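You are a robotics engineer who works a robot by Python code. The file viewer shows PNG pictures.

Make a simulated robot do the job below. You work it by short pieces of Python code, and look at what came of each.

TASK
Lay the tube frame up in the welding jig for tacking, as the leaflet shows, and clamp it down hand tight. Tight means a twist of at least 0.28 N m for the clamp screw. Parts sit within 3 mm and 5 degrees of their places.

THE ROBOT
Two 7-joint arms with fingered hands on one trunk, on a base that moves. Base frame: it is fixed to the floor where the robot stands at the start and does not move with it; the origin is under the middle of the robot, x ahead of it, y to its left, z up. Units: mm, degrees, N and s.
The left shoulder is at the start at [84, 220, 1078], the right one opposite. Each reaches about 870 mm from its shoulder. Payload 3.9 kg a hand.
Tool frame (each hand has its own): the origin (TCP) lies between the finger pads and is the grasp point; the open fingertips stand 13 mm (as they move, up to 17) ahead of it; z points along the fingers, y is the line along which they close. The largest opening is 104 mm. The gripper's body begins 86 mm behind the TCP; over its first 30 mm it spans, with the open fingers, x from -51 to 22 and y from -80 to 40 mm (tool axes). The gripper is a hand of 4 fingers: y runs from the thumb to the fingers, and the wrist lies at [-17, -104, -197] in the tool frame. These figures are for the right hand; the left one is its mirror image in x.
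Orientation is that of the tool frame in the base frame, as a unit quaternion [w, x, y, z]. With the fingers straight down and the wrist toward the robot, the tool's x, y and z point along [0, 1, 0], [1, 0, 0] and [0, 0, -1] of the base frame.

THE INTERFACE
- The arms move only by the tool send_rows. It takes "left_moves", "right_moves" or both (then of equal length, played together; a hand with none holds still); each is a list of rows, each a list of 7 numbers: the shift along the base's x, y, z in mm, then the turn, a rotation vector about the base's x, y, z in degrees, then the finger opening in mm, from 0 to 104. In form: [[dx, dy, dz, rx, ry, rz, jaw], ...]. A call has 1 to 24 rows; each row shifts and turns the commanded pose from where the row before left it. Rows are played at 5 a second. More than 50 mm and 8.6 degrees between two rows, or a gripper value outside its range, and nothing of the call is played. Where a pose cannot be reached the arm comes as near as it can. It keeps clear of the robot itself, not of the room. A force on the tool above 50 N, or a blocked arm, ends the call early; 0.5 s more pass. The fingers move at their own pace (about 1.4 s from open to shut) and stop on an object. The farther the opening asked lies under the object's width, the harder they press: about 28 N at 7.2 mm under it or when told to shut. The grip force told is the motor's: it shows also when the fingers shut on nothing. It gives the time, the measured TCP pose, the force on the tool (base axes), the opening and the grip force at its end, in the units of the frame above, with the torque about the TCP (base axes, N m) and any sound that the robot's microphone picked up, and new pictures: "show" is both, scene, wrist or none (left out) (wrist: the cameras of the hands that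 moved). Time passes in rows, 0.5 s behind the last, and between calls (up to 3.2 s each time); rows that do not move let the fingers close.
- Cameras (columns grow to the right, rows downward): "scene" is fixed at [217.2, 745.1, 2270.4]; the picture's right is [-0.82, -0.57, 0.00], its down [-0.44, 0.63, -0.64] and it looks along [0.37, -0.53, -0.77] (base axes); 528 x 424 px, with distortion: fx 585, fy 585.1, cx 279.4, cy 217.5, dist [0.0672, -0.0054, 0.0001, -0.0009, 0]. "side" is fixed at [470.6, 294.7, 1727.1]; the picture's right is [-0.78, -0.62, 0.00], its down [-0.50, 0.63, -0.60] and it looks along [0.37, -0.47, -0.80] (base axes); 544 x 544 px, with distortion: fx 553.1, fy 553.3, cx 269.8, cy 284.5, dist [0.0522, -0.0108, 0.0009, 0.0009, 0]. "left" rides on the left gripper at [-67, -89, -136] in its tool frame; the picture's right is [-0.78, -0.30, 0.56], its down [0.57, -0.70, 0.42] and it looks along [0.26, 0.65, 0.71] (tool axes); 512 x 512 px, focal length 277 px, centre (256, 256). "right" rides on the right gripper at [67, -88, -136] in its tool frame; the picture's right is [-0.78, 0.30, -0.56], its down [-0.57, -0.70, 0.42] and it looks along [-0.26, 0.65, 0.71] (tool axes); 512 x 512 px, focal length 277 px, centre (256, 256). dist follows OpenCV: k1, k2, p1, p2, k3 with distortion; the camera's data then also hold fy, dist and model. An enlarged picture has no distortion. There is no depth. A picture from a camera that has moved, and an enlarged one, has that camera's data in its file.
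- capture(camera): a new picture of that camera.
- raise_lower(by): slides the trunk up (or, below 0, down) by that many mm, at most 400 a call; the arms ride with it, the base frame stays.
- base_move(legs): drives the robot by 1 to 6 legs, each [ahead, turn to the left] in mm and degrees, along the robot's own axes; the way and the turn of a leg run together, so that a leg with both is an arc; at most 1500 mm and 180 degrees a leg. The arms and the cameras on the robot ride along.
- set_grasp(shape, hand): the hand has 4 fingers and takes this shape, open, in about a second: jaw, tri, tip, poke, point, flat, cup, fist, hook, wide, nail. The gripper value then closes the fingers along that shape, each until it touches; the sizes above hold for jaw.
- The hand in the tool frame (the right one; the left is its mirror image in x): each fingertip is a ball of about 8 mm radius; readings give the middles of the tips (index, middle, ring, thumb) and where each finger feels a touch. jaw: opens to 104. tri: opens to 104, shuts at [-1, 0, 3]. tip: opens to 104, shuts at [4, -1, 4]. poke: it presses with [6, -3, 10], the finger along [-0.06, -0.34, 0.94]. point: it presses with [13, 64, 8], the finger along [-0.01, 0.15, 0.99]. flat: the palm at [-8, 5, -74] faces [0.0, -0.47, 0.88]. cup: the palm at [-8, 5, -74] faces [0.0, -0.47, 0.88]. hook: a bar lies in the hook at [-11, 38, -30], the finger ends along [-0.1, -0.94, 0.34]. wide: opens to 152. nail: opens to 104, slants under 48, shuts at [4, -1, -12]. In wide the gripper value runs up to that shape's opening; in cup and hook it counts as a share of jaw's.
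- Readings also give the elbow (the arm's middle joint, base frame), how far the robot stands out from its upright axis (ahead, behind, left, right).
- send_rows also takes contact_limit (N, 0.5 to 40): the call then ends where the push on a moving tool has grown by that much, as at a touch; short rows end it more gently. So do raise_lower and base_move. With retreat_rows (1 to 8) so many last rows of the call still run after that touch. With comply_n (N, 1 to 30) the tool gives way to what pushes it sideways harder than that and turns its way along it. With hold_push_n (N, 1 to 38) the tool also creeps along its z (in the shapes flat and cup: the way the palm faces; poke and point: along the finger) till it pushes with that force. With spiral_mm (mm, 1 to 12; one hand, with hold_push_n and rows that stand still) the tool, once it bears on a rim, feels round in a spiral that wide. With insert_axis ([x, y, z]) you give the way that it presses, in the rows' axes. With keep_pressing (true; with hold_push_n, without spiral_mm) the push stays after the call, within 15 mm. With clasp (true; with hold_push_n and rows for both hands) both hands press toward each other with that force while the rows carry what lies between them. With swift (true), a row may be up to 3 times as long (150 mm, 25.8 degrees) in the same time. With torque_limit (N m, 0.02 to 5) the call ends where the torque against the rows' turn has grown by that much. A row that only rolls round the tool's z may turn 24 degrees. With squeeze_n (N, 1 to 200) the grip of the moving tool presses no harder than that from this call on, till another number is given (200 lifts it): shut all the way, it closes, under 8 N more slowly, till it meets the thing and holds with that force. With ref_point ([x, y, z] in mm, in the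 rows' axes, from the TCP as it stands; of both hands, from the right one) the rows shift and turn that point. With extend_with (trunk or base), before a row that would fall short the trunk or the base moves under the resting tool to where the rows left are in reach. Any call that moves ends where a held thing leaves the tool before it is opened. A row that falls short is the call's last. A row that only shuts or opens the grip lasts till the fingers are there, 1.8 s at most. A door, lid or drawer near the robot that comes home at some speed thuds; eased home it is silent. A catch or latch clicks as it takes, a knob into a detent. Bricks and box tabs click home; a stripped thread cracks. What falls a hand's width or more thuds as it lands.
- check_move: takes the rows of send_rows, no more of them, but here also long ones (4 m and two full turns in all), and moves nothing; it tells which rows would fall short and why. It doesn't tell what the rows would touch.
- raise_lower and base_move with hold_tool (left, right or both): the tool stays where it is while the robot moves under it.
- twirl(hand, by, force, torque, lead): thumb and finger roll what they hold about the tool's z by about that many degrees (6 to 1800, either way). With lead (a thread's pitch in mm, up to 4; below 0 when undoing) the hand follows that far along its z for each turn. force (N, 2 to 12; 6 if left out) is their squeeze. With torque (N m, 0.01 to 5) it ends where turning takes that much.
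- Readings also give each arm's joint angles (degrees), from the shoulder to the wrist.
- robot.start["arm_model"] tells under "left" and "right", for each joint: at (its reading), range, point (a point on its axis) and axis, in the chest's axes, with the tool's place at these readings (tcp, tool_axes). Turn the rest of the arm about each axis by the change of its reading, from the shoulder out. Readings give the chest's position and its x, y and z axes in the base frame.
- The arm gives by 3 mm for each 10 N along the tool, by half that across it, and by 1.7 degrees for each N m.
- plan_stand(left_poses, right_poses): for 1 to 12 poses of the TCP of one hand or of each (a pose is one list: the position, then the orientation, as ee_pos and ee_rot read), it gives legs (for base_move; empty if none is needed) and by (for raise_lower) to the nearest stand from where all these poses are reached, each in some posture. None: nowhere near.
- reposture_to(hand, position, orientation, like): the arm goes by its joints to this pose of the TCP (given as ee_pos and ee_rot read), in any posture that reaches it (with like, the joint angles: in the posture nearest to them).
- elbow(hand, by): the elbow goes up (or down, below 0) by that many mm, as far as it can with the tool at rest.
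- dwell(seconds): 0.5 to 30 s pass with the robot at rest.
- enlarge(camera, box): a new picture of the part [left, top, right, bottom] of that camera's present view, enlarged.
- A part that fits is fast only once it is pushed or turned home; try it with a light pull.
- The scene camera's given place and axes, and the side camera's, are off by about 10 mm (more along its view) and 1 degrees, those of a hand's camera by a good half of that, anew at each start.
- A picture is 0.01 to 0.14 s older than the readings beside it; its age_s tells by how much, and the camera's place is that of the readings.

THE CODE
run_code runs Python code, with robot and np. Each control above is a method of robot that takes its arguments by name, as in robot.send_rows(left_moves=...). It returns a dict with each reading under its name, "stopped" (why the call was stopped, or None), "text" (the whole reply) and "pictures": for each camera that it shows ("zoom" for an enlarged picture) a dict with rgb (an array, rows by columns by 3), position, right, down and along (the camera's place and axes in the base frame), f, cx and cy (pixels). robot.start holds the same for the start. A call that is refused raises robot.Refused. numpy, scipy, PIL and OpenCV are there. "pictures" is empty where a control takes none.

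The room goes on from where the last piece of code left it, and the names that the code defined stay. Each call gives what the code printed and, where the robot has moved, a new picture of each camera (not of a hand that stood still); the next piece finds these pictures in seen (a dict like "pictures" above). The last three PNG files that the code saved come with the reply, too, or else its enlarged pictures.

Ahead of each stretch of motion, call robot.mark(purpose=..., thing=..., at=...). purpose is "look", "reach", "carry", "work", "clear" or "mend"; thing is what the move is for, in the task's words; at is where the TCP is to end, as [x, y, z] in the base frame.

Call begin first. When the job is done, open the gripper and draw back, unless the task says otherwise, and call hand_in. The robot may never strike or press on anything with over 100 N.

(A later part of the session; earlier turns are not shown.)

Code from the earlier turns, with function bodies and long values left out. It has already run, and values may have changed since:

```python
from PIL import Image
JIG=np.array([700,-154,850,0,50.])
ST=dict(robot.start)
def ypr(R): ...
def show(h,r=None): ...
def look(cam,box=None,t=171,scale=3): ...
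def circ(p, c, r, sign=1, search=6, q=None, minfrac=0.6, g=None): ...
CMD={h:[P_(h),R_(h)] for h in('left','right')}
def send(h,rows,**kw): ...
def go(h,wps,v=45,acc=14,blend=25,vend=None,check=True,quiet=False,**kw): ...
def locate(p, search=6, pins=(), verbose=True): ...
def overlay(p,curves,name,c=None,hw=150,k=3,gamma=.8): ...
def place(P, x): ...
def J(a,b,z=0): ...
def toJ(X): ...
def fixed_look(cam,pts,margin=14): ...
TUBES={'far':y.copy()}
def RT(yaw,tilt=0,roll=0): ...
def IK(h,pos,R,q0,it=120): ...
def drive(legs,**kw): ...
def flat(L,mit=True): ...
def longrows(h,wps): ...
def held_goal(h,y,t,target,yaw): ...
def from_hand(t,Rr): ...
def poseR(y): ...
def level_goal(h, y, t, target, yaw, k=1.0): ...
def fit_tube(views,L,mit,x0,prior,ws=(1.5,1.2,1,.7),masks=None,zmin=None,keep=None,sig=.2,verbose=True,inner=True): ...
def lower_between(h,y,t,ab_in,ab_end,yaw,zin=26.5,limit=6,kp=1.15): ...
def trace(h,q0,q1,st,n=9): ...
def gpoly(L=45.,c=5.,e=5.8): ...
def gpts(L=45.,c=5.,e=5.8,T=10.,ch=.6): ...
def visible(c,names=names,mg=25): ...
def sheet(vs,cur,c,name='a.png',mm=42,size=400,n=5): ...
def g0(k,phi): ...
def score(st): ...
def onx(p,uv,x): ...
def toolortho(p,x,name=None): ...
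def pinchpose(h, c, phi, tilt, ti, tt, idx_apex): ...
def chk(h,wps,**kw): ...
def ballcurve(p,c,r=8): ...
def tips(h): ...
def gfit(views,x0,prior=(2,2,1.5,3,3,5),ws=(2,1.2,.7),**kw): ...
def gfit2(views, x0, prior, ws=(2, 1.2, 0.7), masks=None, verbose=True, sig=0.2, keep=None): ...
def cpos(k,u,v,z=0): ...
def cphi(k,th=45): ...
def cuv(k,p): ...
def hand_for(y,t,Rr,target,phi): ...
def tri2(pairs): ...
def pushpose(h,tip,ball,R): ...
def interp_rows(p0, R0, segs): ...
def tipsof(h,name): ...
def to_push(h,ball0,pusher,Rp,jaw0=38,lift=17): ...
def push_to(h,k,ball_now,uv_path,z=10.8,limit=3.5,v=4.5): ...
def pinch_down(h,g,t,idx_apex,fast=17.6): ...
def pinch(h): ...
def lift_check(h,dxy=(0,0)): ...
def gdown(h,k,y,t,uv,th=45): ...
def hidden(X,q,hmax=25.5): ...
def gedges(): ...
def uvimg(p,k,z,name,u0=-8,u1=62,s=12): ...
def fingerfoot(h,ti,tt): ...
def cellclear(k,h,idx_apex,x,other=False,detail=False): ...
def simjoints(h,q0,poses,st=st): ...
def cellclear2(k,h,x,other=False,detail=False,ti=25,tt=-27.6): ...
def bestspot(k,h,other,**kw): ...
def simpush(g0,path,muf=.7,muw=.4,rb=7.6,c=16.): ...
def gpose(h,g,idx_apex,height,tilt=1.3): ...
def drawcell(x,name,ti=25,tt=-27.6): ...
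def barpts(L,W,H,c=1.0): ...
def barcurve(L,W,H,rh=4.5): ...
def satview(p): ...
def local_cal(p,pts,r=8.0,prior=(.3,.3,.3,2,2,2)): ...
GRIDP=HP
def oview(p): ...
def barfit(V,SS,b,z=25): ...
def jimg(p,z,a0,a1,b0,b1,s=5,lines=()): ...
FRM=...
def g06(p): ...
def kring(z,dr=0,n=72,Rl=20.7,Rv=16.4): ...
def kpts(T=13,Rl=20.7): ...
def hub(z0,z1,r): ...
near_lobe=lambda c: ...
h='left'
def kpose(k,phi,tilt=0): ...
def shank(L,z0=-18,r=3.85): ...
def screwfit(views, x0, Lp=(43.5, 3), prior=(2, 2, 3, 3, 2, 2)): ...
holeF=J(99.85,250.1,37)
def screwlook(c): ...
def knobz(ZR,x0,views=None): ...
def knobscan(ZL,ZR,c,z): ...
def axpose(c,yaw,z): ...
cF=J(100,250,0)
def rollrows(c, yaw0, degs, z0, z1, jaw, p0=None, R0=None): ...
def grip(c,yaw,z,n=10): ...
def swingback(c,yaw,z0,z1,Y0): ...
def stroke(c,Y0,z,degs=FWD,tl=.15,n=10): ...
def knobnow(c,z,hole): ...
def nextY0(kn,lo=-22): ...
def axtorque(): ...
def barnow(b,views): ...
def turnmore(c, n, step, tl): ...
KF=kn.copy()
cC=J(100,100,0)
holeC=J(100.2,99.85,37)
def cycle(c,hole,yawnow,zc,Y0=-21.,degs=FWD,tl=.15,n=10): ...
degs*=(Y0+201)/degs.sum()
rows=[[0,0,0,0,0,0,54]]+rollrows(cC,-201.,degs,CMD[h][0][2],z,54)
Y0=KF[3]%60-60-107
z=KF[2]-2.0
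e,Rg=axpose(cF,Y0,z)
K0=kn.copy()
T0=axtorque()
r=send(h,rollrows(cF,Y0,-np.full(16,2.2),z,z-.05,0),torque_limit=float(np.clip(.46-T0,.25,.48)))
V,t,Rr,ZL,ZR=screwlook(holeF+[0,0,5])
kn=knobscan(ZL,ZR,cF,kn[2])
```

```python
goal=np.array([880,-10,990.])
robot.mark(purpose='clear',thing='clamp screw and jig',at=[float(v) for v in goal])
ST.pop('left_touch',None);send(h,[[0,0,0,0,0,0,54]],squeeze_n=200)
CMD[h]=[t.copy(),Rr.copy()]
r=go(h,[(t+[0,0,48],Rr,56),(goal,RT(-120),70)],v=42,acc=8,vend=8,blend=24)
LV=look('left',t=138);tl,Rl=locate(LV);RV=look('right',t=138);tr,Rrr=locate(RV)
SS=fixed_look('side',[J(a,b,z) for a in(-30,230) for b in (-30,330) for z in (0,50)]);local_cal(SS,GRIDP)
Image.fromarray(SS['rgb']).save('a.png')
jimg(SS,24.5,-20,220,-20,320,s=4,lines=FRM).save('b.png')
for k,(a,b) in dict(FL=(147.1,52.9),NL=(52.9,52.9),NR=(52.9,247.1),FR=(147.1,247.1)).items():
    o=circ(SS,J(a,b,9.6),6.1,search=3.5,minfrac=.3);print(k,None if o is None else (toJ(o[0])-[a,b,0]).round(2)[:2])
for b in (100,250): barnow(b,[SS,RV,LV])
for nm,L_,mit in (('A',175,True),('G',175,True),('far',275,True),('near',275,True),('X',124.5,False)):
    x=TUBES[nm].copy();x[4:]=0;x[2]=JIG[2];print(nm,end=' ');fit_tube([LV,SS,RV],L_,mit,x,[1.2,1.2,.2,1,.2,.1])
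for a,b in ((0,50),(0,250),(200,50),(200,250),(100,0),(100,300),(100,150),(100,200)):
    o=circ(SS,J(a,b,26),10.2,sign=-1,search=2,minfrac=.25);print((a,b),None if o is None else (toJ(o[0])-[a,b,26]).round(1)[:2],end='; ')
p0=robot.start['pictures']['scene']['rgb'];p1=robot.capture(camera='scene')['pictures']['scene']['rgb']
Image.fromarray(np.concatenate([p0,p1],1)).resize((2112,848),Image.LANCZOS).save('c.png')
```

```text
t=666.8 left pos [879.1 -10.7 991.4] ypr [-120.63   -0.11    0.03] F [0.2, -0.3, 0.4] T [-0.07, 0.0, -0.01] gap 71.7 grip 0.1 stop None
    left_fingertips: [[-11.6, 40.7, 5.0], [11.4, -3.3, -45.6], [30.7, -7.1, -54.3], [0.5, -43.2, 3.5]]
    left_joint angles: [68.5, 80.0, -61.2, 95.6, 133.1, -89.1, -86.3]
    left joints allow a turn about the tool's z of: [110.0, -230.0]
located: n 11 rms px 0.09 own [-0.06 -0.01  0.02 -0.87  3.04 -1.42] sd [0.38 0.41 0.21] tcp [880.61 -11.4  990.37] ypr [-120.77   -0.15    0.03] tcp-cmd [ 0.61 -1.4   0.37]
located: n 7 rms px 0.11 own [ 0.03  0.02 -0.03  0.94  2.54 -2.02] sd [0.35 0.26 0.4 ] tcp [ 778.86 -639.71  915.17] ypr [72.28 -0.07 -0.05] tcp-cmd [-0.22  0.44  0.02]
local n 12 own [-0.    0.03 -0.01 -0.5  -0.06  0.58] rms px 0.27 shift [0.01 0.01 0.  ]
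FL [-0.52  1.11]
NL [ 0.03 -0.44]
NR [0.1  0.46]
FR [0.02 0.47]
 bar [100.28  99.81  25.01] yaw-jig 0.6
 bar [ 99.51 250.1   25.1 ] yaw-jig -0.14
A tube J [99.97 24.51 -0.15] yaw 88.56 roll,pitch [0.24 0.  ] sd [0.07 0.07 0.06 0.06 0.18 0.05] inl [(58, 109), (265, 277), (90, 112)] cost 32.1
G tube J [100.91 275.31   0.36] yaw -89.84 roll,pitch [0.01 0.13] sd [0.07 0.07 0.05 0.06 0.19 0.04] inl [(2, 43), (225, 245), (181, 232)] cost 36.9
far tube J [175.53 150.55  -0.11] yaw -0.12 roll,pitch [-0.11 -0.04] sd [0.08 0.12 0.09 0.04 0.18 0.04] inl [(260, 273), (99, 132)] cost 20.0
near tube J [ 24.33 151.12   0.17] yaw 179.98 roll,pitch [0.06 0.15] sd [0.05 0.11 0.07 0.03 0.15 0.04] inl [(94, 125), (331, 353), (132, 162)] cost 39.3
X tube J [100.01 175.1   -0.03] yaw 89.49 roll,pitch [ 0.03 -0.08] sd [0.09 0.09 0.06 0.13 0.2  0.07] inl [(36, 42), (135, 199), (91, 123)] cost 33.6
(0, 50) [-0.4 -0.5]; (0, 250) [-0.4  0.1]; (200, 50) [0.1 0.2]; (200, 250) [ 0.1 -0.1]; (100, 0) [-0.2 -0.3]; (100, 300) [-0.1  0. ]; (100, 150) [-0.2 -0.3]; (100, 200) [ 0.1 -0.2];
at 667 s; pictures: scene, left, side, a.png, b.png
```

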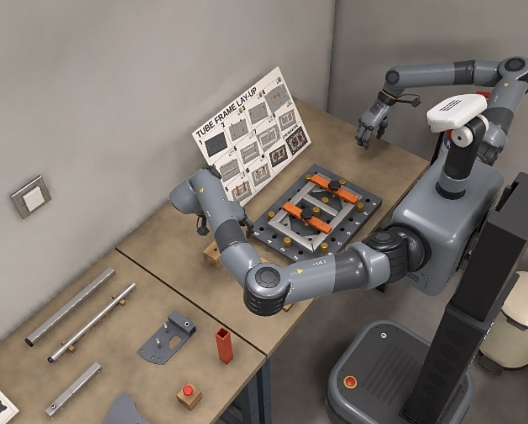

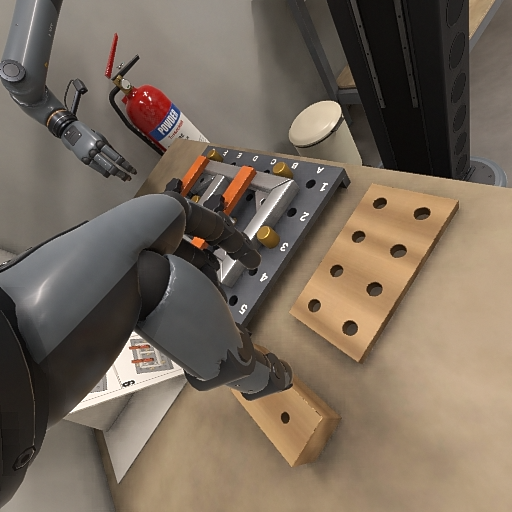

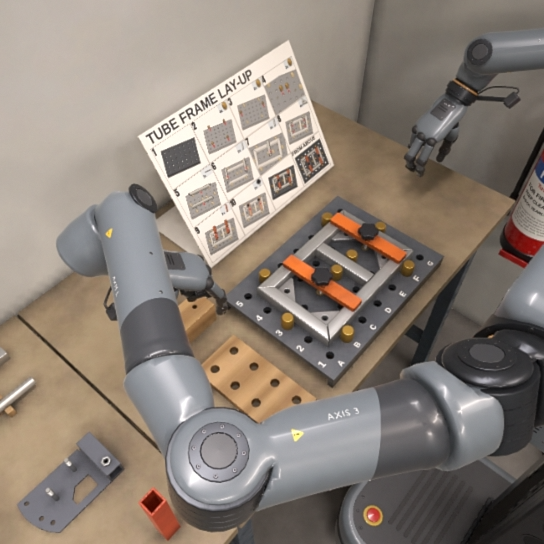

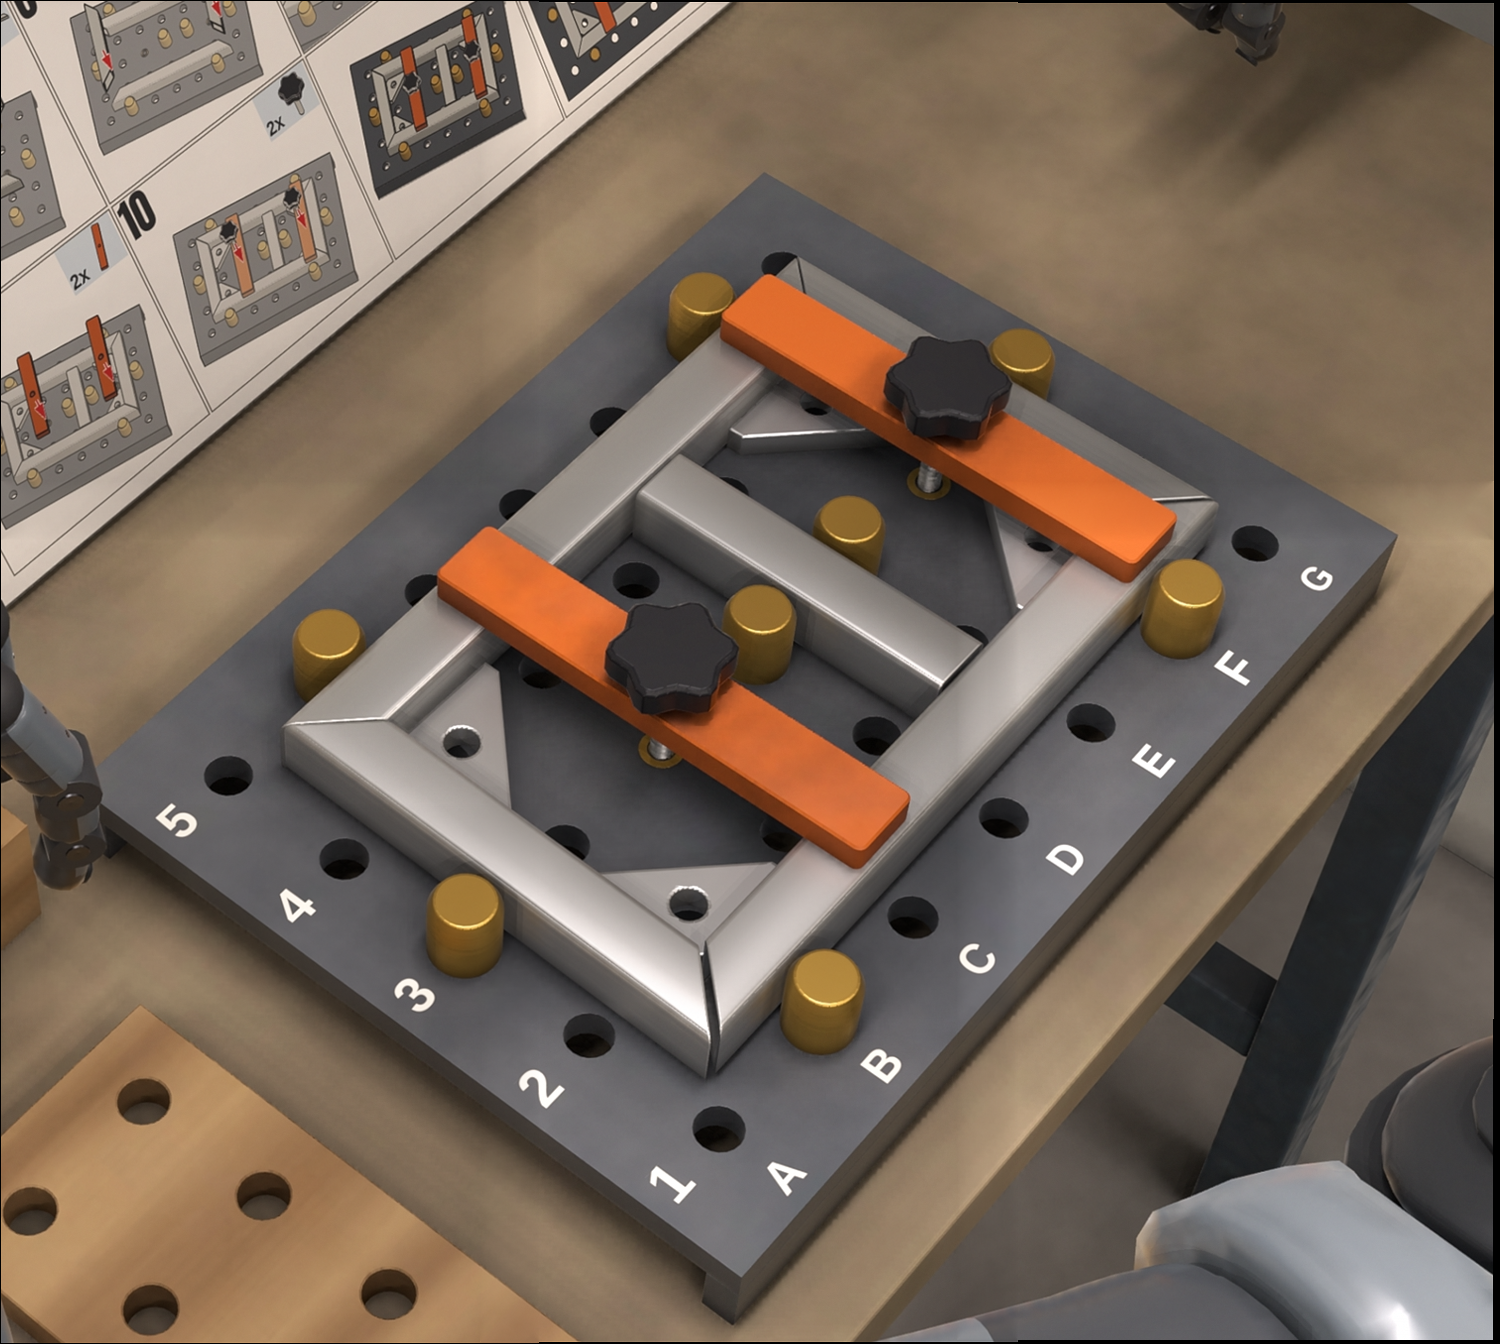

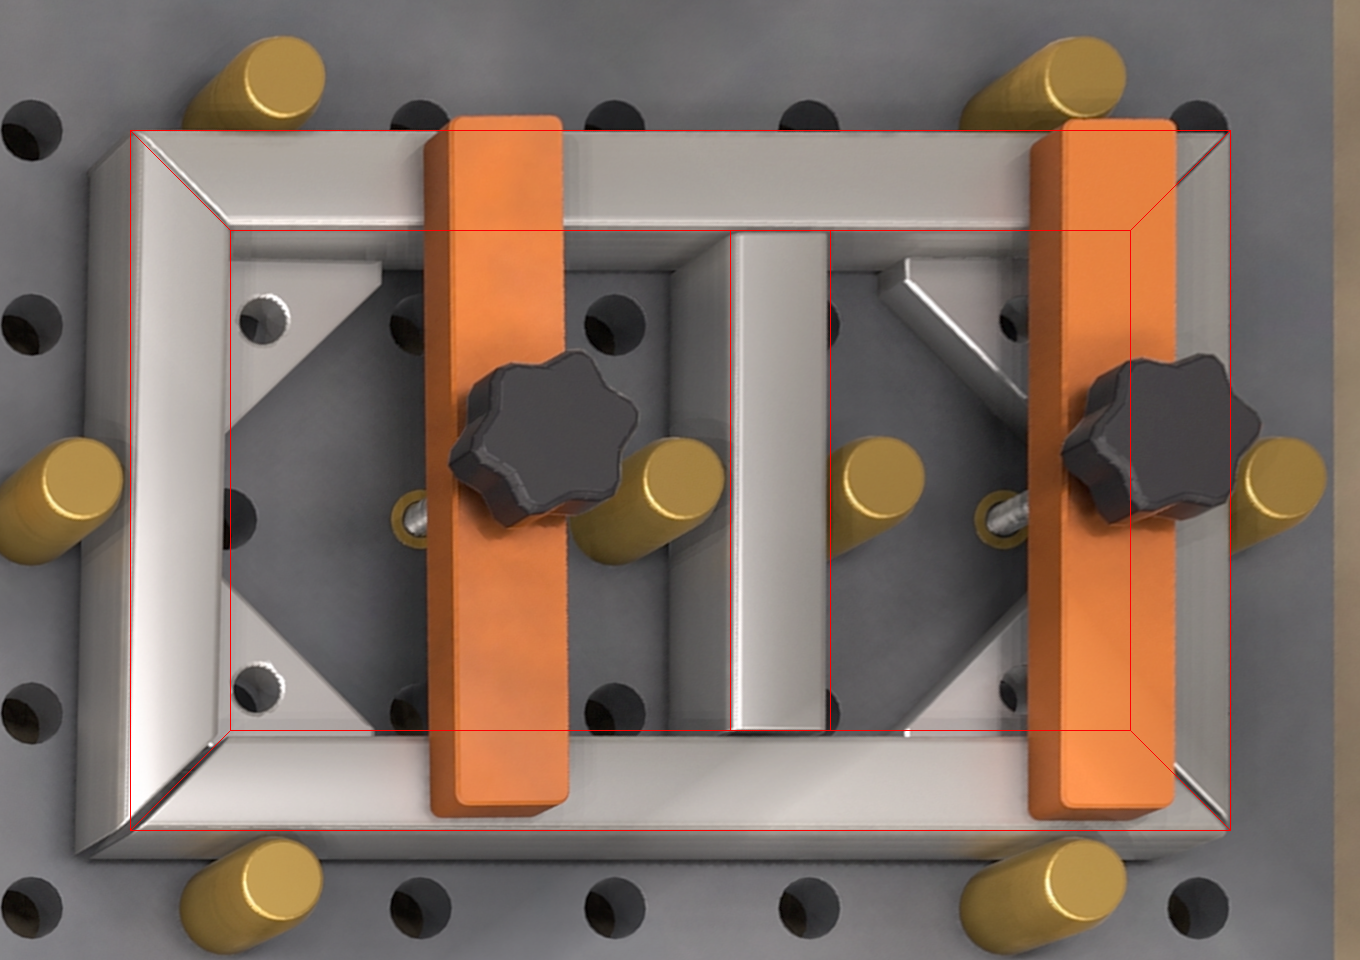

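```python
p0=robot.start['pictures']['scene']['rgb'];p1=robot.capture(camera='scene')['pictures']['scene']['rgb']
Image.fromarray(np.concatenate([p0,p1],1)).resize((1900,763),Image.LANCZOS).save('cmp_scene.png')
s0=robot.start['pictures']['side']['rgb'];s1=robot.capture(camera='side')['pictures']['side']['rgb']
Image.fromarray(np.concatenate([s0,s1],1)).resize((1800,900),Image.LANCZOS).save('cmp_side.png')
z=robot.enlarge(camera='side',box=[285,128,345,188])['pictures']['zoom'];Image.fromarray(z['rgb']).resize((900,900),Image.LANCZOS).save('top.png')
```

```text
at 667 s; pictures: cmp_scene.png, cmp_side.png, top.png
```

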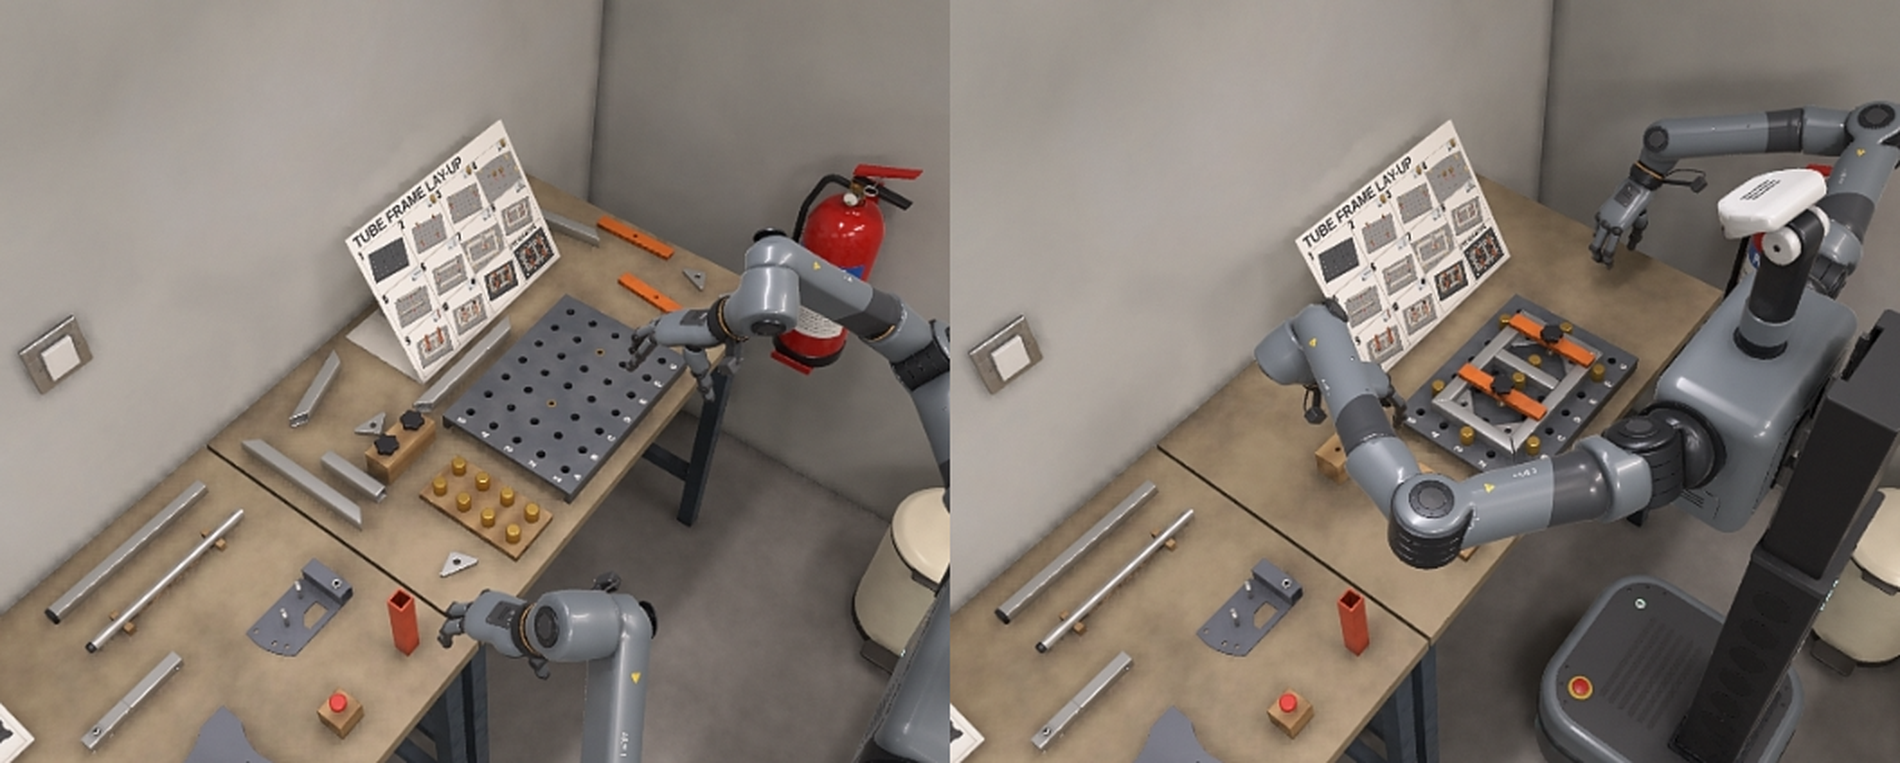

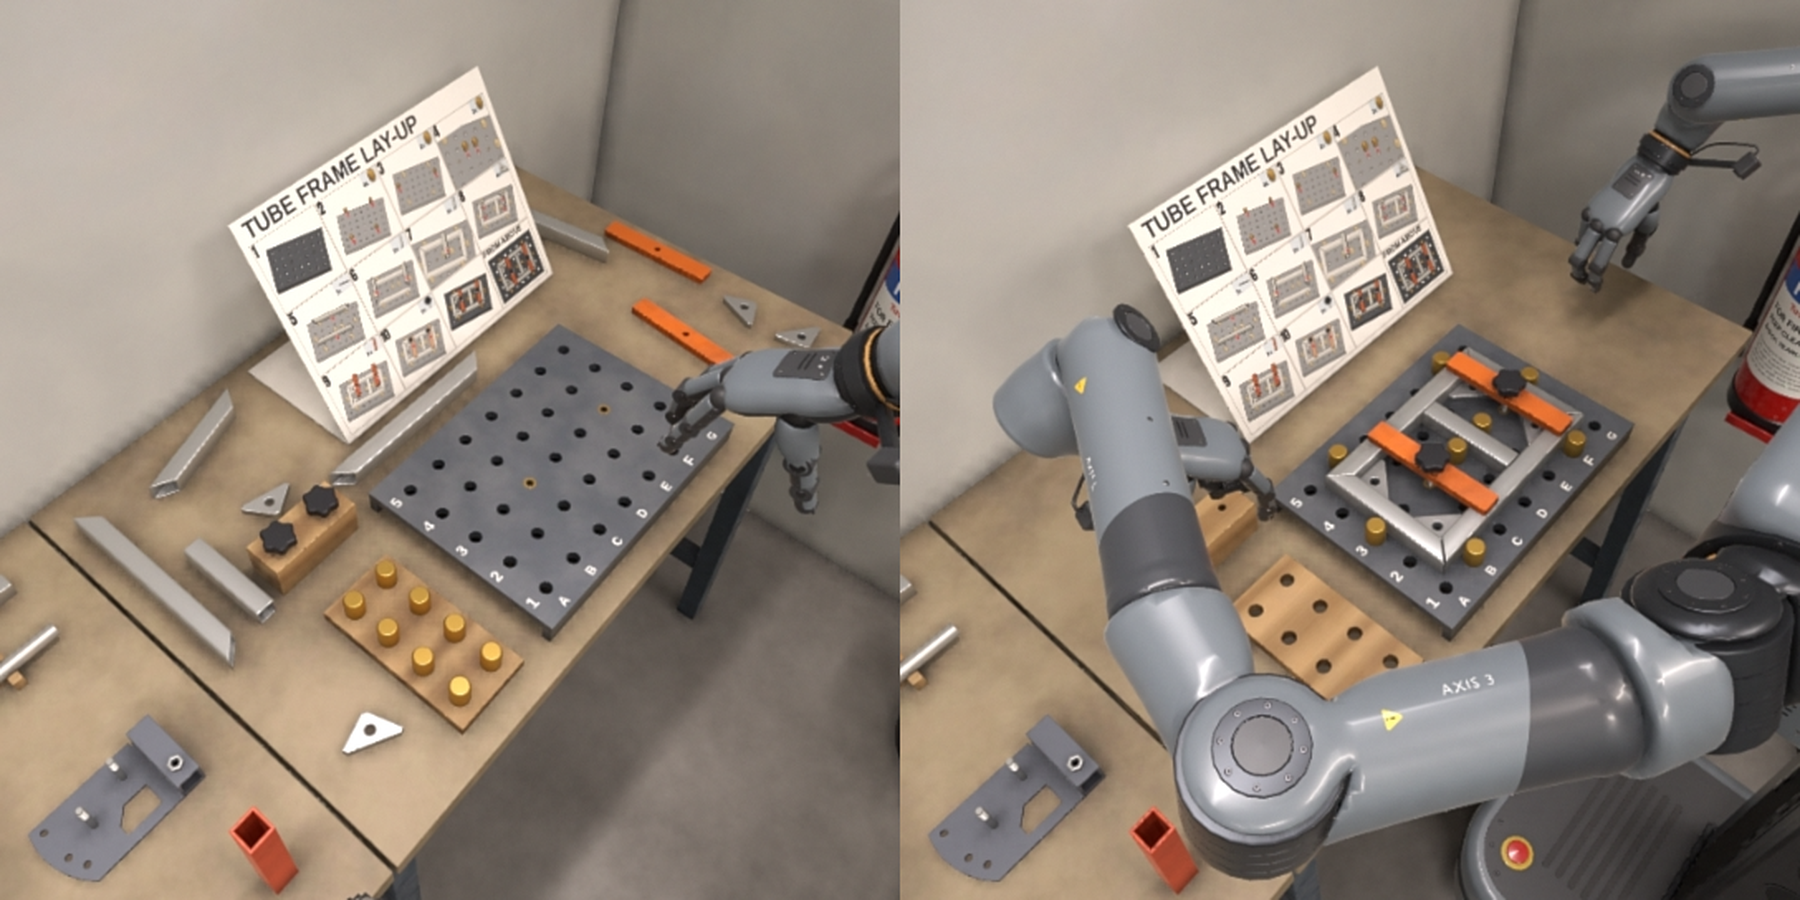

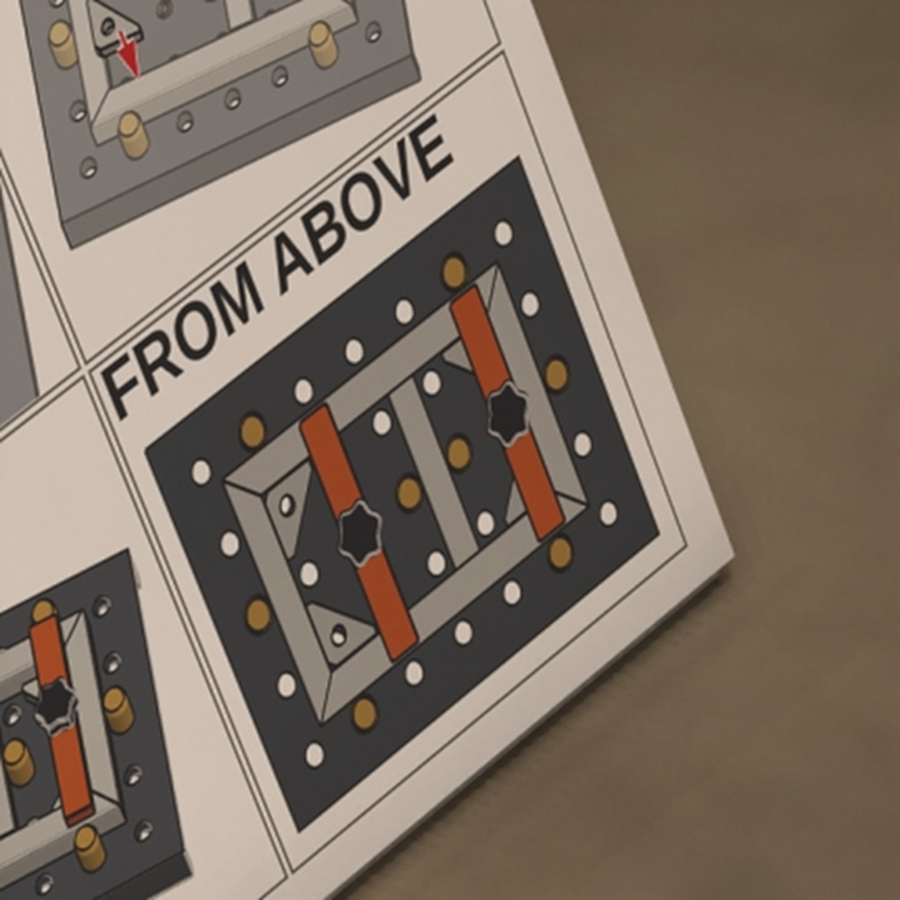

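Request:
hand_in()

```text
Handed in.
```

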